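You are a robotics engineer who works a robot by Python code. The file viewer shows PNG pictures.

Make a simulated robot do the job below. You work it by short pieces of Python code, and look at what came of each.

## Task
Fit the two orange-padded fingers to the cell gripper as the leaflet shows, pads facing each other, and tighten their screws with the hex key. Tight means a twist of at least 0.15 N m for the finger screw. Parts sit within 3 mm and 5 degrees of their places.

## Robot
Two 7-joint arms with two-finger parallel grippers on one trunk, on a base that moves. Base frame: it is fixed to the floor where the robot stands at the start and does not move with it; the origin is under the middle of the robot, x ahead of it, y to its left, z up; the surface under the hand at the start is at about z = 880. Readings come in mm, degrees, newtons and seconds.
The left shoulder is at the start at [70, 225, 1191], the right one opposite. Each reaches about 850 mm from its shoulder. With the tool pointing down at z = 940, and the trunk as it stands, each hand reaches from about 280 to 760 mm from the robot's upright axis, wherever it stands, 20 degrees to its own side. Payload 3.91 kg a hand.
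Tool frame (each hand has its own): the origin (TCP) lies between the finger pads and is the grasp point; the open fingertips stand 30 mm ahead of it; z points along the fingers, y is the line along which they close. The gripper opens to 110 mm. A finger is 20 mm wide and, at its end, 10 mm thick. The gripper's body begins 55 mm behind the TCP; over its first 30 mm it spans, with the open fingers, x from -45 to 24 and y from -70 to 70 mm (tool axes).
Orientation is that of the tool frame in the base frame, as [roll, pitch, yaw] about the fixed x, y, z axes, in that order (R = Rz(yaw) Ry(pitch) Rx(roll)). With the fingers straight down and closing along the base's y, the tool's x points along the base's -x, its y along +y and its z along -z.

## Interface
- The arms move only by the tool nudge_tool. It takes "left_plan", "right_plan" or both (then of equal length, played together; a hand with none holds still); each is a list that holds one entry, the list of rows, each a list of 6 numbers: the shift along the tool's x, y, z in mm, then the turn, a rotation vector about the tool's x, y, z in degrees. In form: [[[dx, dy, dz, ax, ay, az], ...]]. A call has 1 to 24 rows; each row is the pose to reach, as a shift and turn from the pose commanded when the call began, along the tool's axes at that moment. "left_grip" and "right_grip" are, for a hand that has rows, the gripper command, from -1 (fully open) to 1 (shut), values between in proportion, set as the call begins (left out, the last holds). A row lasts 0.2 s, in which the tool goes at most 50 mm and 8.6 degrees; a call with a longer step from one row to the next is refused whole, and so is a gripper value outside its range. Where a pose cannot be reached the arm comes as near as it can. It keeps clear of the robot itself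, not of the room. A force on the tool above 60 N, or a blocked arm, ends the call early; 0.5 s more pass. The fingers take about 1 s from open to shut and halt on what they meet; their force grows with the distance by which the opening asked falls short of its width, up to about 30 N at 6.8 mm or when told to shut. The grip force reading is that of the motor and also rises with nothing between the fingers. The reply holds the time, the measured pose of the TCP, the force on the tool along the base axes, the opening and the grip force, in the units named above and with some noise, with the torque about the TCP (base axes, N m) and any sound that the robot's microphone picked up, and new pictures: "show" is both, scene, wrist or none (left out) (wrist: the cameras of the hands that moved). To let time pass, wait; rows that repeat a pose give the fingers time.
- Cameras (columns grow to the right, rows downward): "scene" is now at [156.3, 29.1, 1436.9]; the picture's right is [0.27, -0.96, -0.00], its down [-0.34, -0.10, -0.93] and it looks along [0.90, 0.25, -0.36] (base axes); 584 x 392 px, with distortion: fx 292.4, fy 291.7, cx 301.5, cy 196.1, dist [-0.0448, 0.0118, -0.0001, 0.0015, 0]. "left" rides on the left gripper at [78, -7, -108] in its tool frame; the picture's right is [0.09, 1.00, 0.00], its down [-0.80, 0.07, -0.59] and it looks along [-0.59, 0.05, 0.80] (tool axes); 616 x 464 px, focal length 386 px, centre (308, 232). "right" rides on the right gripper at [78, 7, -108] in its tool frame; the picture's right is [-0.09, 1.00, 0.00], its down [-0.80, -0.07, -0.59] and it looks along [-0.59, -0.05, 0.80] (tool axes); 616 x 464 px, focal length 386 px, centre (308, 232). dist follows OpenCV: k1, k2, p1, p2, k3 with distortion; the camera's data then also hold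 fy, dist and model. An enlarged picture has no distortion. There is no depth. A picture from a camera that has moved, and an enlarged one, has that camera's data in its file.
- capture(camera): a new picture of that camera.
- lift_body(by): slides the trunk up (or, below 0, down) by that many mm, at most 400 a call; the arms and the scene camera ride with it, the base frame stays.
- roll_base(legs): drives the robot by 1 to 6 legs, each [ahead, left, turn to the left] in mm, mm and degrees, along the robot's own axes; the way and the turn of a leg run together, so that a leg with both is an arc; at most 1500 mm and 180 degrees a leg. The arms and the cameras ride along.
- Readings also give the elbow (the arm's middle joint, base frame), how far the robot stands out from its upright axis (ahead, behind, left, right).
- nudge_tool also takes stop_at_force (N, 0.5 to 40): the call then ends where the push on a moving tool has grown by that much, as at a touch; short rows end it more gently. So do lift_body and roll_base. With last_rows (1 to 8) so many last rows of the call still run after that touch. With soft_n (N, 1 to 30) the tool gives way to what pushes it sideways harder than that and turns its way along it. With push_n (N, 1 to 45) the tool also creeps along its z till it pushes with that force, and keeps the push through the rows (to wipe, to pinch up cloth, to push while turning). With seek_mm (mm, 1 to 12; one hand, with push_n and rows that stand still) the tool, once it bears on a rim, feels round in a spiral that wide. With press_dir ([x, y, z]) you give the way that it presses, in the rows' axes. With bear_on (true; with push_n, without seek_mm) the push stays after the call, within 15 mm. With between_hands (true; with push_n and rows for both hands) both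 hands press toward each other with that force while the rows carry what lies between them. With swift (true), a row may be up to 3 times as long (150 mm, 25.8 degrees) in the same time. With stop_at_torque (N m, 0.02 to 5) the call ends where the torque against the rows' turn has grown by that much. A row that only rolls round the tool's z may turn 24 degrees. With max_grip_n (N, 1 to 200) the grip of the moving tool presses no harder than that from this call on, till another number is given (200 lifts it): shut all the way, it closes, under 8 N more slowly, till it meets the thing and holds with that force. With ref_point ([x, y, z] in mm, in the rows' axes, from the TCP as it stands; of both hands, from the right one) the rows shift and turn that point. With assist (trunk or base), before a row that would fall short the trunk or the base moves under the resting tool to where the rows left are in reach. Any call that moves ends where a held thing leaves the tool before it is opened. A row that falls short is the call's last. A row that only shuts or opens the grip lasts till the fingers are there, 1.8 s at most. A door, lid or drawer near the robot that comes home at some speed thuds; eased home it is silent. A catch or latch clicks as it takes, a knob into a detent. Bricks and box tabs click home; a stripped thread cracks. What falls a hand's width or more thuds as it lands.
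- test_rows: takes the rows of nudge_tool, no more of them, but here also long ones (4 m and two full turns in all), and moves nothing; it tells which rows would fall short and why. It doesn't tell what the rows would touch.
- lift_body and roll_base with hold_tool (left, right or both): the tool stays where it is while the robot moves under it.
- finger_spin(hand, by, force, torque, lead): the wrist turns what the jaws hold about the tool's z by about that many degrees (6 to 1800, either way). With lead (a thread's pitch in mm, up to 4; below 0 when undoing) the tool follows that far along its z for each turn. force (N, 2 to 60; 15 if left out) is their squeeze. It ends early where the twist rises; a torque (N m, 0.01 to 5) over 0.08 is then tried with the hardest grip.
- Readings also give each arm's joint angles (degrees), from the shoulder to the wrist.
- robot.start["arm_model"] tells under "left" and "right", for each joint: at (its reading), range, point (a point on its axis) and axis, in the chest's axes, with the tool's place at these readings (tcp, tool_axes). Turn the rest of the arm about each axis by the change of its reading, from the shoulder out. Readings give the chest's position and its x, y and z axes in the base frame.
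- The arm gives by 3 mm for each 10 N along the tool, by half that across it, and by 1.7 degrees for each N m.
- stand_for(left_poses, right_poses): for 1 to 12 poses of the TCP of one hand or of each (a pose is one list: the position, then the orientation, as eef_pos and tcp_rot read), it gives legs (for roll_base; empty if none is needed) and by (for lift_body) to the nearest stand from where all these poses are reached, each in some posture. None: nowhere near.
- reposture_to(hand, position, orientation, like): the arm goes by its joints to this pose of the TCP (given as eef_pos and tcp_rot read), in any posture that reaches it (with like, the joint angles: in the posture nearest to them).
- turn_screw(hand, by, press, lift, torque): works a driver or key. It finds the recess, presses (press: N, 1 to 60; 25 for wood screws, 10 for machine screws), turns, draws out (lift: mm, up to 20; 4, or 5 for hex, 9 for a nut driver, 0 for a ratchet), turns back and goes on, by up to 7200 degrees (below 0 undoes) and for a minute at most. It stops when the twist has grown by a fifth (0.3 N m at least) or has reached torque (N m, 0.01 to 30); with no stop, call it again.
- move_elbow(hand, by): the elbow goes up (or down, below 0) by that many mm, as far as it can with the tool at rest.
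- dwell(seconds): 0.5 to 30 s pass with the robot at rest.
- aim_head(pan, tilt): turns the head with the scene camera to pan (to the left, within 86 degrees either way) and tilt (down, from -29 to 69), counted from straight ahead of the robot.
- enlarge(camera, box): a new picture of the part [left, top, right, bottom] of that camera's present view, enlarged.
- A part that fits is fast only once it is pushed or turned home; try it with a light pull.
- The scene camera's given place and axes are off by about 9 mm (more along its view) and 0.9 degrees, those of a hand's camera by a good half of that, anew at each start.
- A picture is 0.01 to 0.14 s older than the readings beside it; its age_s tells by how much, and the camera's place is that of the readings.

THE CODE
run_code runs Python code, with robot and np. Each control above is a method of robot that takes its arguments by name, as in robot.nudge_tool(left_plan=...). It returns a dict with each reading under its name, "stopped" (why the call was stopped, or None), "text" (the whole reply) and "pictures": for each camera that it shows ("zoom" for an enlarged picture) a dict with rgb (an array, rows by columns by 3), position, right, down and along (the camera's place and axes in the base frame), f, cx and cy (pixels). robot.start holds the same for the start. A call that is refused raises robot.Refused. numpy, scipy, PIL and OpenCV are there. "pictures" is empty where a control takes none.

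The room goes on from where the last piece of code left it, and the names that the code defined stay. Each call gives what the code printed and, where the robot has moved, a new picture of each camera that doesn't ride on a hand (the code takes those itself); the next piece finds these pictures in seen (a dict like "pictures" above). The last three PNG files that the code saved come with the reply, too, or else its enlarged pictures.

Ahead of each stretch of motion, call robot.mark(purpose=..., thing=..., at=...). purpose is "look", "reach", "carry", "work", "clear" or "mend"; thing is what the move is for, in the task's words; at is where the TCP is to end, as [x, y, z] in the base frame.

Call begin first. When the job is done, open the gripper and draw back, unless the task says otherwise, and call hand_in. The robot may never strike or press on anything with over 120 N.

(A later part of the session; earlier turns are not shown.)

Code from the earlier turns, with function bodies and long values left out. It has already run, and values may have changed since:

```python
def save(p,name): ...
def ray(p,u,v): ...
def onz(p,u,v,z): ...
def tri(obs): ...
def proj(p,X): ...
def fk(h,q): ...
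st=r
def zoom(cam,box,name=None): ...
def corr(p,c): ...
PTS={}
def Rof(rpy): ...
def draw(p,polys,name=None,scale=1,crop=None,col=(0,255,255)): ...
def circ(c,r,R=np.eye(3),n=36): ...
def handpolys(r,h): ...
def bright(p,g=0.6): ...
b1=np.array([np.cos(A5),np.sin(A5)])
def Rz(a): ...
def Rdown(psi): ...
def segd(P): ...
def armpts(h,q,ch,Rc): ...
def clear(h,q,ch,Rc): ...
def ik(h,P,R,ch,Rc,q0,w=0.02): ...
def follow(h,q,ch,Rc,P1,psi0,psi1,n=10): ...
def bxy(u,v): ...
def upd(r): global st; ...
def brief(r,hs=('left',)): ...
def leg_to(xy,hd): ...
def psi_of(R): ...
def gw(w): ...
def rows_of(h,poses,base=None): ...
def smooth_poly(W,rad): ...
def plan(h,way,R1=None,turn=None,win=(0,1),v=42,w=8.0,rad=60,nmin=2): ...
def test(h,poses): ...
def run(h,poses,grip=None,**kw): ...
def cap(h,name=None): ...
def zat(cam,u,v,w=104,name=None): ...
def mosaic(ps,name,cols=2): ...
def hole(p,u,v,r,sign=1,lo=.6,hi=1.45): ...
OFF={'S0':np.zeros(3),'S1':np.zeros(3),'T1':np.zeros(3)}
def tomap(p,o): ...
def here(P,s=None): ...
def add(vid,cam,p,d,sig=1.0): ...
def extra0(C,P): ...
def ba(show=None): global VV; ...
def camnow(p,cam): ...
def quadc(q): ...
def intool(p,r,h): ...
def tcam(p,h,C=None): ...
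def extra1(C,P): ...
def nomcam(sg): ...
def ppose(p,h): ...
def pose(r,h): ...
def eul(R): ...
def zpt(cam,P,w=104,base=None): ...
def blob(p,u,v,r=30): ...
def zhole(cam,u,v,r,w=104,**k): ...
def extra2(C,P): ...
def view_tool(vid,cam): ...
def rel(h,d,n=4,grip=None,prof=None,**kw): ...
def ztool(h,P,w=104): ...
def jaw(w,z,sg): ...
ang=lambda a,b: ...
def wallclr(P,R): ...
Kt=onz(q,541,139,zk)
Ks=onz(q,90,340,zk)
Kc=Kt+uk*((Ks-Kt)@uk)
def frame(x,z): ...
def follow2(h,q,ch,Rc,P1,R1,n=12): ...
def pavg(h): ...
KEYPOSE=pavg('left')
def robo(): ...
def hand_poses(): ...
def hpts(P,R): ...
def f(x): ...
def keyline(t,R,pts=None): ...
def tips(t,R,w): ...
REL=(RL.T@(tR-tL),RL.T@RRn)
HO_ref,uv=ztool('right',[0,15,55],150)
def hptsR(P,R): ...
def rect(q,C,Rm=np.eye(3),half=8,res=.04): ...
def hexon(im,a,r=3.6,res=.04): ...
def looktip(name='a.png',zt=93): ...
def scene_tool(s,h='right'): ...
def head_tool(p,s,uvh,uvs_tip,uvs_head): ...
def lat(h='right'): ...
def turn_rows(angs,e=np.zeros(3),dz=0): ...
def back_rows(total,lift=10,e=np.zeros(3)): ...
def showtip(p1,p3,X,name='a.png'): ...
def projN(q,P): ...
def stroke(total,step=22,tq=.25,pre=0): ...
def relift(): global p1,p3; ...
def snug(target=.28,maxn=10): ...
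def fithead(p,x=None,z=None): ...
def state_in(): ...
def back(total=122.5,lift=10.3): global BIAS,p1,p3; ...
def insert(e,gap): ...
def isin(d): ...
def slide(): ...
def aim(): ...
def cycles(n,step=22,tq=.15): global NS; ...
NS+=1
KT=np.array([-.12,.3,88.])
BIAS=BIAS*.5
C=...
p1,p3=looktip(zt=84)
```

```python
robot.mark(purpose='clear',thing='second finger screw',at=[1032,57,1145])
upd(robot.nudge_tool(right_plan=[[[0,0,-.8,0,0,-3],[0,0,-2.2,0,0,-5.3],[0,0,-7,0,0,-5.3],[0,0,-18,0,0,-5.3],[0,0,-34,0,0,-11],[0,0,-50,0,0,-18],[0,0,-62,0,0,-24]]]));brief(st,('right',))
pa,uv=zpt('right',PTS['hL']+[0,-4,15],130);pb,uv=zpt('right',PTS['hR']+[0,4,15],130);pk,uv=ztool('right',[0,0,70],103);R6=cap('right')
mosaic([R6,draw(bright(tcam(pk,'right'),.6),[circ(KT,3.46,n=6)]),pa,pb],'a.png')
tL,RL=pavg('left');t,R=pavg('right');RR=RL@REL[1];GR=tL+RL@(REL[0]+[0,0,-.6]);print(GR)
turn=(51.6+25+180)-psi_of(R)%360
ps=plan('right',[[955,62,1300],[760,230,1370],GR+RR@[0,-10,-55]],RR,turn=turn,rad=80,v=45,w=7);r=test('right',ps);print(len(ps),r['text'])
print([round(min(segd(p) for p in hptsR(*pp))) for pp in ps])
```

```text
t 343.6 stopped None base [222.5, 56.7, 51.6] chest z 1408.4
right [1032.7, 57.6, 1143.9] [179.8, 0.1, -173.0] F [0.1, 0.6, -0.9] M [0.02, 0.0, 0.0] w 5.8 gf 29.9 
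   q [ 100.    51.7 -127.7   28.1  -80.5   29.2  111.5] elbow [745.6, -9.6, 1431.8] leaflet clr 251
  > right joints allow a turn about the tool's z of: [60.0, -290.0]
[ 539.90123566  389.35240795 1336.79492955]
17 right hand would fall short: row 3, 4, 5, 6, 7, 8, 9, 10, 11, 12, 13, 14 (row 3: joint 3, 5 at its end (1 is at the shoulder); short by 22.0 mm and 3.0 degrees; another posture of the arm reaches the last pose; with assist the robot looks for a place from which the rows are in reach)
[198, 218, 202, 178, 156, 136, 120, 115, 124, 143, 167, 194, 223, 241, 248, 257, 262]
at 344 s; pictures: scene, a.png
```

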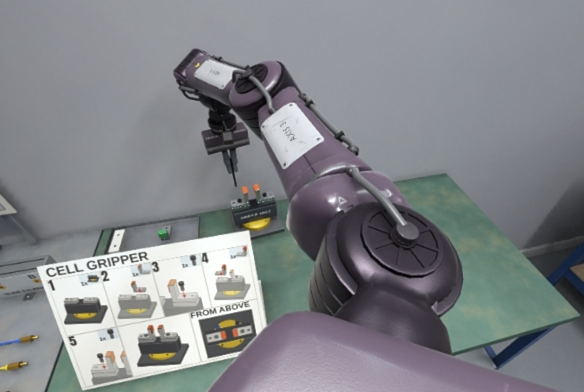

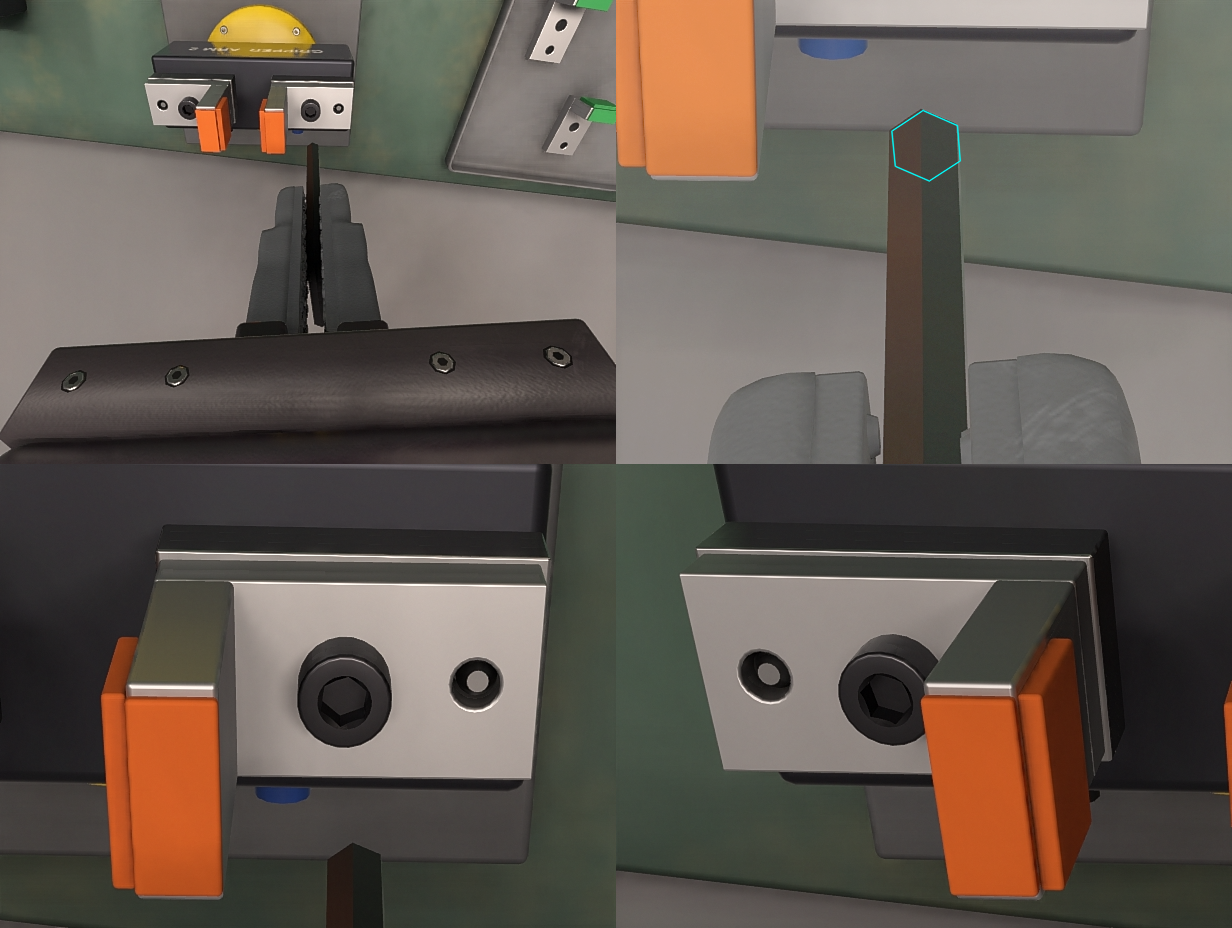

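```python
PRE=GR+RR@[0,-10,-55];good=None
for way,win in [([[975,210,1240],[800,330,1365]],(0,.8)),([[1010,200,1200],[860,340,1340]],(0,.7)),([[1020,260,1190],[880,380,1330]],(0,.7)),([[1000,260,1190],[880,380,1330]],(0,.5))]:
    ps=plan('right',way+[PRE],RR,turn=turn,win=win,rad=90,v=45,w=7.5);r=test('right',ps);cl=[round(min(segd(p) for p in hptsR(*pp))) for pp in ps]
    wc=[round(min(wallclr(P,Rr),1123-55-b1@(P-200*Rr[:,2])[:2])) for P,Rr in ps]
    print(len(ps),r['text'][:170],min(cl),min(wc))
    if good is None and 'every row' in r['text'] and min(cl)>45 and min(wc)>15: good=ps
print(good is not None)
```

```text
16 right hand would fall short: row 3, 4, 5, 6, 7, 8, 9, 10, 11 (row 3: joint 3, 5 at its end (1 is at the shoulder); short by 41.0 mm and 6.0 degrees; another posture of th 95 46
18 right hand would fall short: row 2, 3, 4, 5, 6, 7, 8, 9, 10, 11, 12, 13 (row 2: joint 3 at its end (1 is at the shoulder); short by 10.0 mm and 2.0 degrees; another postu 97 37
18 right hand would fall short: row 2, 3, 4, 5, 6, 7, 8, 9, 10, 11, 12, 13 (row 2: joint 3 at its end (1 is at the shoulder); short by 19.0 mm and 3.0 degrees; another postu 97 24
21 right hand would fall short: row 2, 3, 4, 5, 6, 7, 8, 9, 10, 11, 12, 13, 14, 15, 16 (row 2: joint 3 at its end (1 is at the shoulder); short by 8.0 mm and 2.0 degrees; an 92 17
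False
at 344 s; pictures: scene
```

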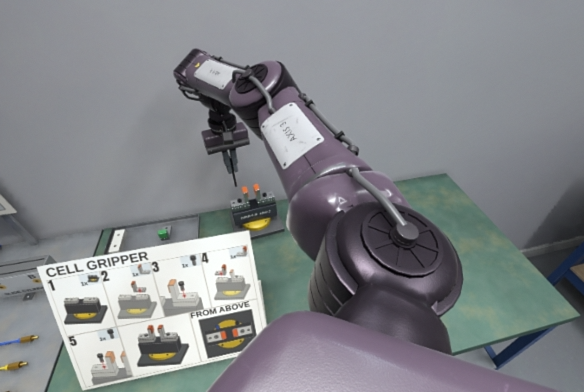

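```python
robot.mark(purpose='carry',thing='hex key',at=[674,-13,1177])
ps=plan('right',[[978,-25,1150]],Rdown(215),turn=28,v=35);r=test('right',ps);print(r['text']);assert 'every row' in r['text']
run('right',ps)
upd(robot.roll_base(legs=[leg_to(bxy(215,82),28)],hold_tool='right'));brief(st,('right',))
ps=plan('right',[[822,-92,1195]],Rdown(225),turn=10,v=42);r=test('right',ps);print(r['text'],min(min(segd(p) for p in hptsR(*pp)) for pp in ps));assert 'every row' in r['text']
run('right',ps)
upd(robot.roll_base(legs=[leg_to(bxy(216,88),0)],hold_tool='right'));brief(st,('left','right'))
upd(robot.aim_head(pan=0,tilt=45))
upd(robot.lift_body(by=-160,hold_tool='right'));brief(st,('left','right'))
tL,RL=pavg('left');t,R=pavg('right');RR=RL@REL[1];GR=tL+RL@(REL[0]+[0,0,-.6]);print(GR)
turn=(st['robot x, y, heading'][2]+25+180)-psi_of(R)%360
ps=plan('right',[GR+RR@[0,-22,-70],GR+RR@[0,0,-42]],RR,turn=turn,win=(0,.8),rad=25,v=32,w=7.5);r=test('right',ps+[(GR,RR)]);print(len(ps),r['text'])
print([round(min(segd(p) for p in hptsR(*pp))) for pp in ps]);print([(RL.T@(P+Rr@KT-tL)).round().tolist() for P,Rr in ps])
```

```text
every row is in reach
t 345.9 stopped None base [222.5, 56.7, 51.6] chest z 1408.3
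right [977.6, -24.7, 1150.0] [-179.4, 0.0, -145.1] F [-0.4, 0.4, -0.9] M [-0.01, 0.03, 0.03] w 5.8 gf 29.8 
   q [ 125.3   78.2 -134.5   62.9  -84.3    9.9   89.3] elbow [715.0, -153.2, 1439.3] leaflet clr 213
  > right joints allow a turn about the tool's z of: [80.0, -260.0]
   err [-0.4 -0.2 -0.1] [-0.42 -0.22 -0.2 ]
t 349.8 stopped None base [222.9, 62.3, 27.6] chest z 1407.7
right [977.8, -31.4, 1150.5] [-179.8, 0.4, -145.6] F [0.2, -0.1, -0.8] M [0.0, 0.02, 0.0] w 5.8 gf 30.1 
   q [ 102.9   31.1 -132.9   38.2  -74.7   34.6   91.1] elbow [688.7, -109.4, 1453.2] leaflet clr 217
every row is in reach 141.32068568571407
t 351.9 stopped None base [222.9, 62.3, 27.7] chest z 1407.2
right [820.7, -92.2, 1191.9] [-179.8, 0.3, -134.9] F [-0.1, -0.6, -1.3] M [0.0, -0.02, -0.01] w 5.8 gf 30.2 
   q [ 130.3   67.8 -131.6   98.2  -84.1   13.3   98.4] elbow [608.2, -293.3, 1479.3] leaflet clr 160
  > right joints allow a turn about the tool's z of: [70.0, -270.0]
   err [-2.8 -0.9 -2.4] [ 0.22 -0.23  0.1 ]
t 356.5 stopped None base [221.1, 67.6, -0.6] chest z 1406.4
left [654.2, 80.0, 1311.8] [-179.7, 45.1, 114.7] F [-0.9, 0.5, 0.4] M [0.01, -0.02, -0.02] w 23.5 gf 0.1 
   q [-33.1 135.9  46.3 131.1 -20.6  11.6 119.4] elbow [434.3, 490.8, 1588.0] leaflet clr 212
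right [817.4, -97.2, 1193.5] [179.9, -0.1, -135.4] F [0.0, 0.2, 0.0] M [-0.02, 0.02, -0.03] w 5.8 gf 29.8 
   q [ 112.6   18.9 -122.    69.5  -74.6   28.2   93.2] elbow [562.1, -240.9, 1508.6] leaflet clr 164
t 361.4 stopped None base [221.1, 67.6, -0.6] chest z 1247.7
left [655.1, 80.3, 1153.4] [-179.7, 45.1, 114.7] F [0.3, -0.3, 0.3] M [0.03, -0.01, 0.01] w 23.5 gf 0.0 
   q [-33.3 135.9  46.3 131.  -20.5  11.6 119.2] elbow [434.2, 487.2, 1429.3] leaflet clr 118
right [820.2, -96.5, 1193.5] [179.9, -0.1, -135.4] F [0.2, -0.3, -0.1] M [0.04, 0.0, 0.03] w 5.8 gf 30.2 
   q [ 130.8    7.6 -135.2   58.   -84.    53.2   81.2] elbow [526.3, -184.7, 1431.4] leaflet clr 164
[ 680.86106571   24.57948674 1178.22970422]
10 every row is in reach
[147, 136, 115, 98, 85, 79, 81, 89, 94, 96]
[[-123.0, 72.0, 189.0], [-112.0, 64.0, 173.0], [-98.0, 53.0, 154.0], [-85.0, 42.0, 133.0], [-73.0, 32.0, 112.0], [-62.0, 21.0, 91.0], [-51.0, 11.0, 70.0], [-40.0, 3.0, 48.0], [-23.0, 0.0, 33.0], [-15.0, 0.0, 26.0]]
at 361 s; pictures: scene
```

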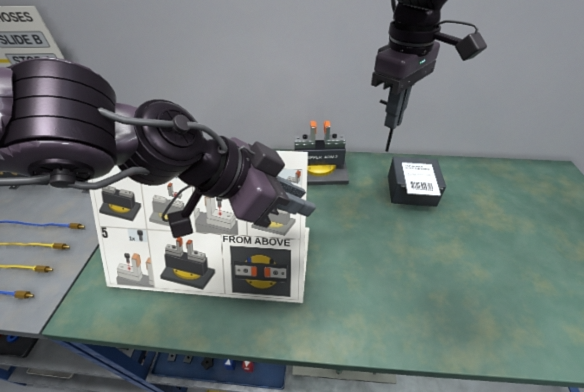

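```python
ps=plan('right',[GR+RR@[0,-22,-70],GR+RR@[0,0,-38],GR],RR,turn=turn,win=(0,.68),rad=25,v=28,w=7.5)
run('right',ps)
p4,uv=ztool('right',[0,15,55],150);pl,uv=ztool('left',[-8,0,42],260)
mosaic([bright(p4,.7),bright(HO_ref,.7),draw(bright(tcam(pl,'left'),.7),[[[26,0,30],[-50,0,30]]])],'a.png')
```

```text
t 364.6 stopped None base [221.1, 67.6, -0.6] chest z 1246.8
right [678.6, 22.7, 1176.1] [135.2, -0.1, -155.0] F [-0.5, 0.4, 0.1] M [0.02, 0.0, 0.01] w 5.8 gf 29.4 
   q [112.6  40.9 -97.   96.6 -61.9  53.8 139.6] elbow [513.7, -342.1, 1338.3] leaflet clr 111
  > right joints allow a turn about the tool's z of: [40.0, -350.0]
   err [-2.5 -1.7 -0.2] [-0.05 -0.05  0.14]
at 365 s; pictures: scene, a.png
```

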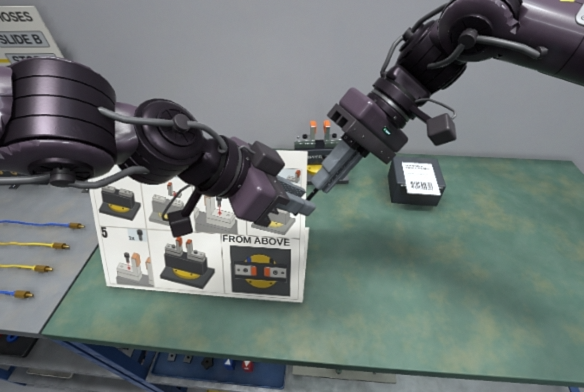

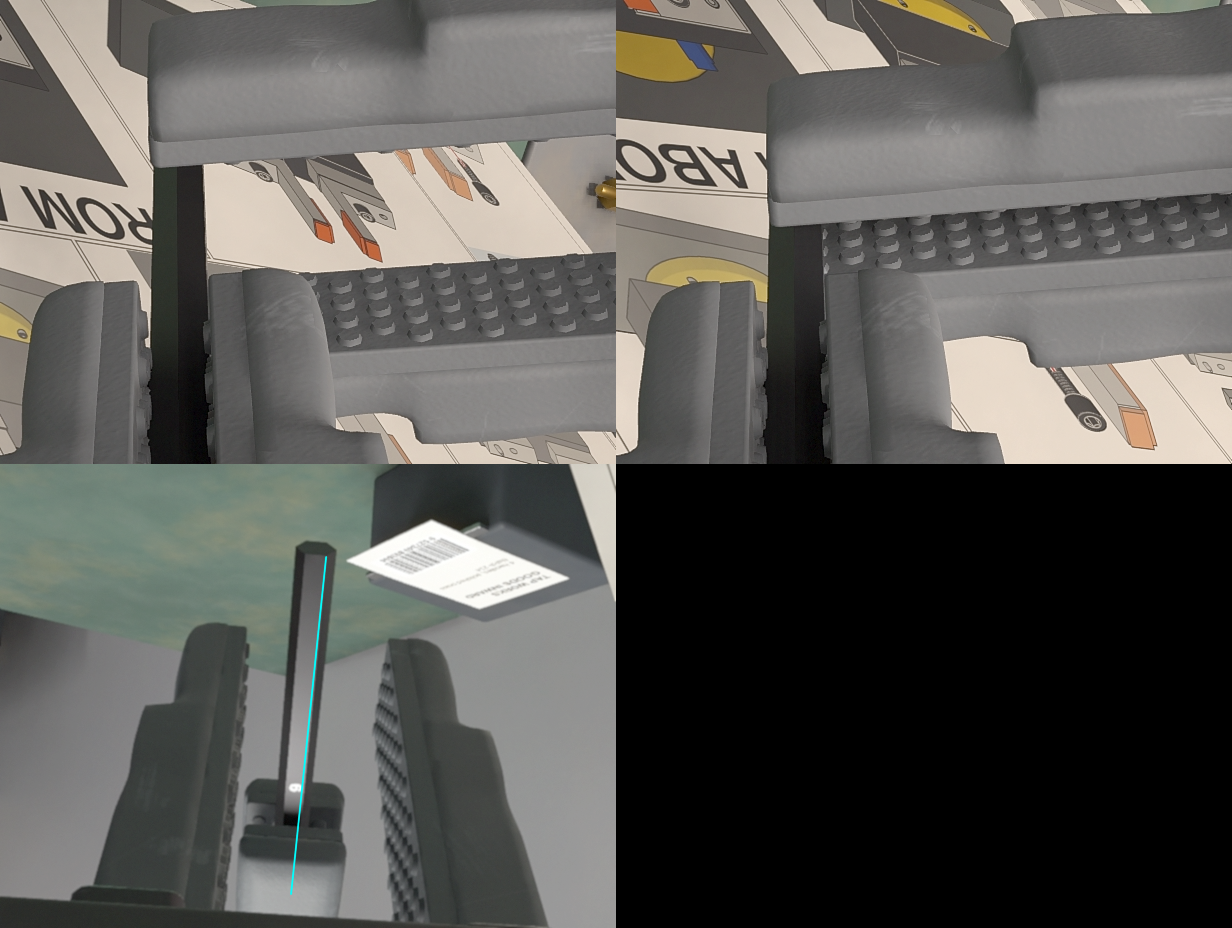

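```python
robot.mark(purpose='reach',thing='hex key',at=[float(x) for x in tL])
upd(robot.nudge_tool(left_plan=[[[0,-1.5,.4,0,0,0]]*6],left_grip=1));brief(st,('left','right'))
assert 4<st['left_width']<7.5 and st['left_grasp_force']>25
robot.mark(purpose='clear',thing='hex key',at=[float(x) for x in GR-75*RR[:,2]])
upd(robot.nudge_tool(right_plan=[[[0]*6]],right_grip=gw(30)));brief(st,('right',));assert st['right_width']>20
upd(robot.nudge_tool(right_plan=[[[0,0,-d,0,0,0] for d in (10,32,58,78,88)]],right_grip=-1));brief(st,('left','right'))
pl,uv=ztool('left',[-8,0,42],260)
assert st['left_width']>4 and not st['stopped']
robot.mark(purpose='carry',thing='hex key',at=[float(x) for x in KEYPOSE[0]])
upd(robot.roll_base(legs=[leg_to(bxy(219,400),-69.5)]));brief(st,('left','right'));cur='T6';OFF[cur]=np.zeros(3)
t,R=pavg('left');K0,RK=KEYPOSE
ps=plan('left',[[700,160,1250],[K0[0]-15,K0[1]-10,1250],K0+[0,0,45]],Rdown(psi_of(RK)),turn=-78,win=(0,.8),rad=110,v=46,w=7);r=test('left',ps);print(len(ps),r['text'])
cl=[round(min(segd(p) for p in hpts(*pp))) for pp in ps];print(cl,[round(wallclr(*p)) for p in ps[-10:]]);save(bright(pl),'a.png')
```

```text
t 365.9 stopped None base [221.1, 67.6, -0.6] chest z 1246.8
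left [652.7, 78.5, 1152.2] [-179.5, 45.1, 114.9] F [0.2, 0.9, 0.7] M [-0.05, 0.05, 0.03] w 5.8 gf 29.3 
   q [-33.3 136.1  46.5 131.1 -20.6  11.4 119.7] elbow [433.1, 487.6, 1429.5] leaflet clr 118
right [678.5, 22.5, 1176.0] [135.2, -0.1, -155.1] F [-0.3, 0.0, 0.6] M [0.06, -0.01, -0.04] w 5.8 gf 29.9 
   q [112.6  41.  -97.   96.7 -61.9  53.7 139.7] elbow [513.7, -342.1, 1338.3] leaflet clr 111
  > left_mean force: [0.63, 0.42, -0.08]
  > right_mean force: [-0.7, -0.35, -0.06]
  > left joints allow a turn about the tool's z of: [290.0, -60.0]
t 366.8 stopped None base [221.1, 67.6, -0.6] chest z 1246.8
right [678.6, 22.5, 1175.6] [135.2, -0.1, -155.1] F [-0.6, 0.1, 0.2] M [-0.01, 0.01, 0.03] w 30.5 gf 0.0 
   q [112.6  41.  -97.   96.6 -61.9  53.7 139.6] elbow [513.7, -342.1, 1338.3] leaflet clr 111
  > left_mean force: [0.44, 0.19, 0.38]
  > right_mean force: [-0.47, -0.12, -0.03]
  > right joints allow a turn about the tool's z of: [40.0, -350.0]
t 368.7 stopped None base [221.1, 67.6, -0.6] chest z 1247.2
left [652.4, 78.2, 1152.1] [-179.6, 45.1, 114.6] F [0.4, -0.6, -0.2] M [0.02, 0.02, 0.01] w 5.8 gf 30.4 
   q [-33.3 136.1  46.4 131.2 -20.5  11.4 119.5] elbow [431.7, 489.7, 1428.2] leaflet clr 119
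right [705.1, -32.6, 1237.9] [135.0, -0.4, -155.2] F [0.0, -0.4, -0.4] M [-0.03, 0.0, -0.01] w 110.0 gf 0.0 
   q [ 126.6   38.7 -109.4   85.2  -69.3   68.7  127.4] elbow [493.3, -331.6, 1388.4] leaflet clr 151
  > right joints allow a turn about the tool's z of: [50.0, -340.0]
t 372.0 stopped None base [255.5, 375.4, -69.1] chest z 1247.7
left [422.5, -20.1, 1152.6] [-179.6, 45.1, 46.2] F [0.7, -0.8, -0.2] M [0.04, -0.01, -0.02] w 5.8 gf 30.3 
   q [-33.4 136.1  46.4 131.  -20.5  11.4 119.4] elbow [722.1, 331.8, 1428.7] leaflet clr 275
right [337.5, -111.5, 1237.6] [135.0, -0.3, 136.2] F [1.1, 0.3, 0.4] M [0.04, 0.02, 0.0] w 110.0 gf 0.0 
   q [ 126.6   38.7 -109.5   85.1  -69.2   68.8  127.4] elbow [-18.9, -23.8, 1388.3] leaflet clr 463
23 left hand would fall short: row 14 (row 14: joint 2, 5 at its end (1 is at the shoulder); short by 47.0 mm and 5.0 degrees; another posture of the arm reaches the last pose; with assist the robot looks for a place from which the rows are in reach)
[212, 188, 160, 133, 113, 109, 121, 111, 86, 70, 68, 80, 94, 94, 101, 104, 108, 120, 131, 132, 148, 167, 175] [117, 88, 64, 53, 54, 52, 50, 48, 46, 45]
at 372 s; pictures: scene, a.png
```

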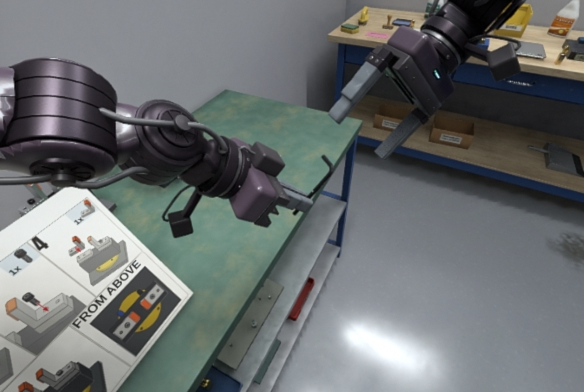

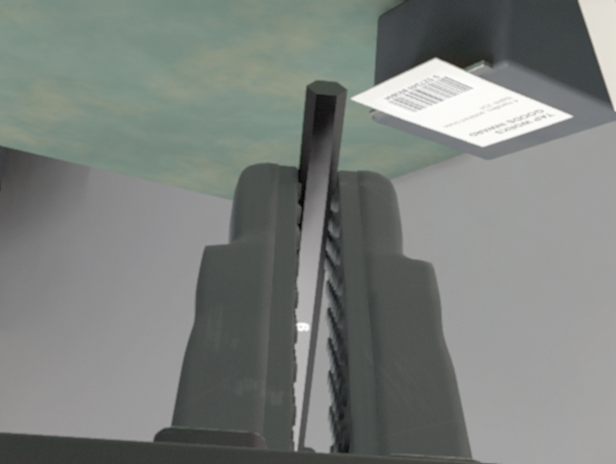

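```python
good=None
for way,win in [([[700,160,1240],[960,340,1225]],(0,.8)),([[700,190,1245],[965,375,1230]],(0,.8)),([[700,160,1245],[975,345,1225]],(0,.9)),([[700,200,1240],[960,385,1215]],(0,.7))]:
    ps=plan('left',way+[K0+[0,0,110],K0+[0,0,45]],Rdown(psi_of(RK)),turn=-78,win=win,rad=110,v=46,w=7);r=test('left',ps)
    cl=[round(min(segd(p) for p in hpts(*pp))) for pp in ps];print(len(ps),r['text'][:120],min(cl),round(min(wallclr(*p) for p in ps)))
    if good is None and 'every row' in r['text'] and min(cl)>42 and len(ps)<=24: good=ps
if good:
    run('left',good)
    L20=cap('left');K=[Kt,Kc,Ks,Kc];draw(bright(camnow(L20,'left'),.8),[K,[PTS['g1s']],[PTS['bk1']]],'a.png',1.5)
```

```text
22 every row is in reach 54 45
22 every row is in reach 58 45
22 every row is in reach 57 45
22 every row is in reach 50 45
t 377.5 stopped None base [255.3, 375.3, -69.1] chest z 1247.2
left [1010.5, 353.8, 959.3] [-180.0, 0.1, -32.2] F [-1.5, 0.2, -0.3] M [-0.01, -0.02, 0.0] w 5.8 gf 30.2 
   q [ -5.4 113.8 -39.4  75.8 -50.3  33.2 -62.7] elbow [762.8, 464.3, 1355.6] leaflet clr 147
  > left joints allow a turn about the tool's z of: [180.0, -250.0]
   err [ 0.9 -1.1  1. ] [0.04 0.06 0.36]
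at 378 s; pictures: scene, a.png
```

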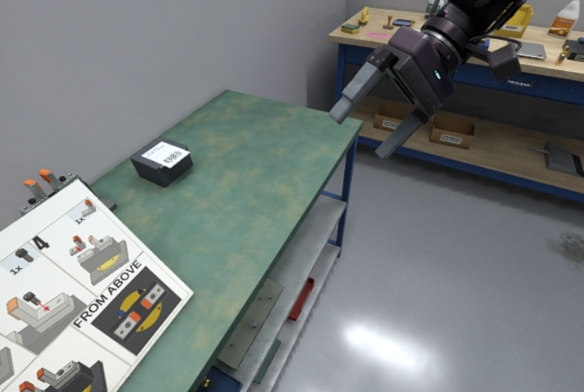

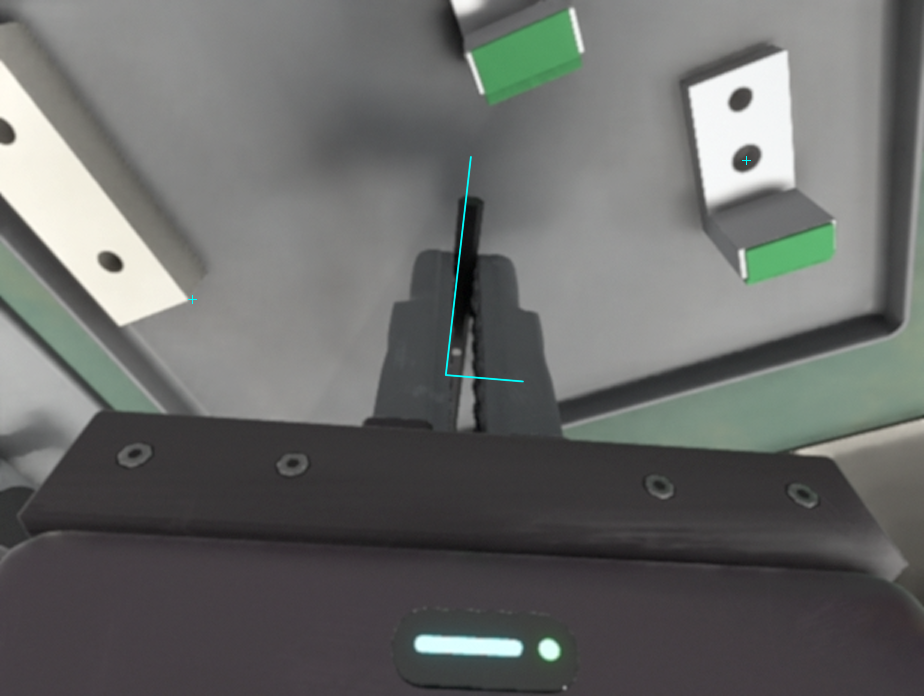

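```python
rows=[[0,-1,d,0,0,0] for d in (8,20,32,39,42,43.5,45,46,47,48)]
upd(robot.nudge_tool(left_plan=[rows],stop_at_force=3));brief(st)
assert st['left_eef_pos'][2]<918
robot.mark(purpose='clear',thing='hex key',at=[720,190,1240])
upd(robot.nudge_tool(left_plan=[[[0,0,-.5,0,0,0]]*4],left_grip=gw(26)));brief(st);assert st['left_width']>18
t,R=pavg('left')
run('left',plan('left',[t+[0,0,110]],v=42));L21=cap('left')
t,R=pavg('left')
ps=plan('left',[[965,345,1235],[720,190,1245]],Rdown(45),turn=77,win=(.1,1),rad=100,v=46,w=7);r=test('left',ps)
cl=[round(min(segd(p) for p in hpts(*pp)[:6]+[pp[0]+pp[1]@[0,s_*30,30] for s_ in (-1,1)])) for pp in ps];print(len(ps),r['text'][:150],min(cl))
if 'every row' in r['text'] and min(cl)>42:
    run('left',ps)
    upd(robot.aim_head(pan=50,tilt=35))
    pf,uv=zpt('scene',PTS['hL']+[0,-40,25],55);mosaic([L21,bright(pf,.8)],'a.png')
else: save(L21,'a.png')
```

```text
t 380.9 stopped stopped in row 10 (left hand): the force on the tool changed by as much as was asked; the commanded pose now lies on the row's line, as far along as the tool got base [255.3, 375.2, -69.1] chest z 1247.2
left [1011.1, 355.8, 914.3] [-180.0, 0.2, -32.3] F [-1.5, -0.4, 1.4] M [0.02, 0.02, 0.02] w 5.8 gf 29.5 
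   q [-11.1 108.1 -35.5  72.6 -48.2  30.  -63.2] elbow [768.1, 462.9, 1325.8] leaflet clr 120
  > left joints allow a turn about the tool's z of: [170.0, -250.0]
  > stopped in row 10 (left hand): the force on the tool changed by as much as was asked; the commanded pose now lies on the row's line, as far along as the tool got
t 382.6 stopped None base [255.3, 375.2, -69.1] chest z 1247.2
left [1011.0, 354.4, 914.3] [180.0, 0.2, -32.7] F [0.4, 0.0, -0.8] M [0.05, 0.01, 0.0] w 25.9 gf 0.0 
   q [-11.4 108.3 -35.3  72.6 -48.3  30.2 -63.6] elbow [773.7, 466.5, 1326.4] leaflet clr 121
  > left_mean force: [-0.34, 0.08, 0.13]
  > right_mean force: [0.31, -0.08, 0.49]
  > left joints allow a turn about the tool's z of: [170.0, -250.0]
t 384.1 stopped None base [255.3, 375.2, -69.1] chest z 1247.2
left [1010.6, 357.4, 1025.8] [180.0, 0.2, -32.7] F [0.8, 0.7, -0.8] M [0.0, 0.0, 0.02] w 25.9 gf 0.1 
   q [ -1.9 121.5 -41.   77.5 -53.6  39.6 -64.3] elbow [740.3, 465.1, 1390.7] leaflet clr 188
  > left joints allow a turn about the tool's z of: [190.0, -250.0]
   err [-1.8  2.3 -1. ] [-0.04  0.13 -0.03]
14 every row is in reach 66
t 388.1 stopped None base [255.3, 375.3, -69.1] chest z 1249.2
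left [722.0, 188.3, 1242.3] [179.8, -0.2, 45.0] F [0.4, 0.4, 0.8] M [-0.01, -0.01, 0.01] w 25.9 gf 0.2 
   q [ 13.  142.8   6.4 116.7 -80.5  55.   52.6] elbow [642.5, 486.5, 1486.2] leaflet clr 123
  > left joints allow a turn about the tool's z of: [220.0, -120.0]
   err [ 2.1 -1.3 -1.3] [-0.05 -0.28  0.17]
at 390 s; pictures: scene, a.png
```

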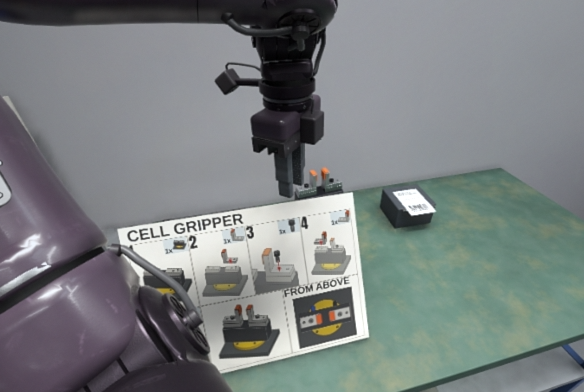

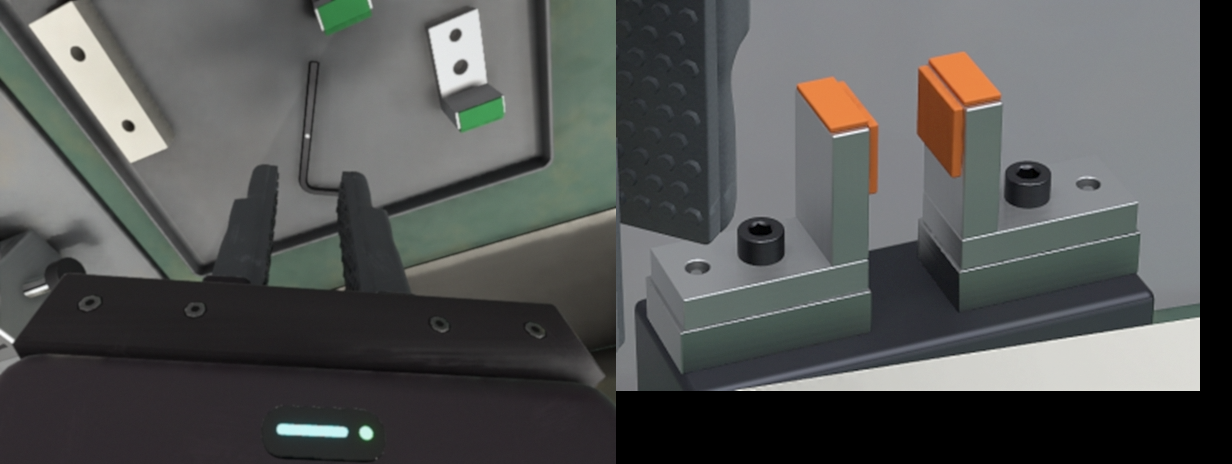

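```python
upd(robot.nudge_tool(left_plan=[[[0]*6]],left_grip=-1));brief(st,('left','right'))
```

```text
t 390.8 stopped None base [255.3, 375.2, -69.1] chest z 1249.2
left [722.4, 188.4, 1242.3] [180.0, -0.2, 45.0] F [-0.6, -0.1, 0.6] M [-0.01, 0.01, -0.01] w 110.0 gf 0.0 
   q [ 12.7 142.9   6.3 116.5 -80.6  55.2  52.3] elbow [644.1, 487.1, 1486.7] leaflet clr 122
right [338.3, -110.4, 1237.3] [135.0, -0.3, 136.3] F [-0.5, -0.1, -1.0] M [0.0, 0.0, 0.02] w 110.0 gf 0.0 
   q [ 126.5   38.6 -109.5   85.1  -69.2   68.7  127.4] elbow [-19.0, -20.1, 1386.7] leaflet clr 462
  > left_mean force: [0.12, 0.04, 0.01]
  > right_mean force: [0.09, 0.11, -0.02]
  > left joints allow a turn about the tool's z of: [220.0, -120.0]
at 391 s; pictures: scene
```

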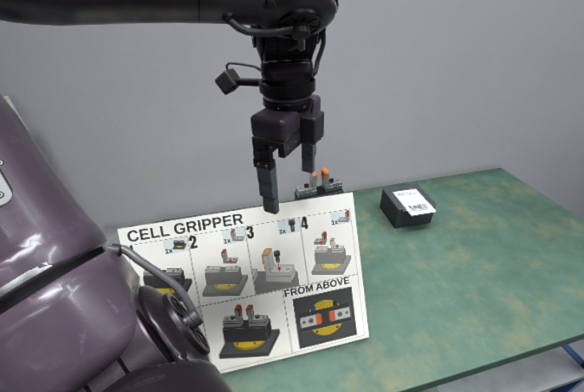

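Request:
hand_in()

```text
Handed in.
```

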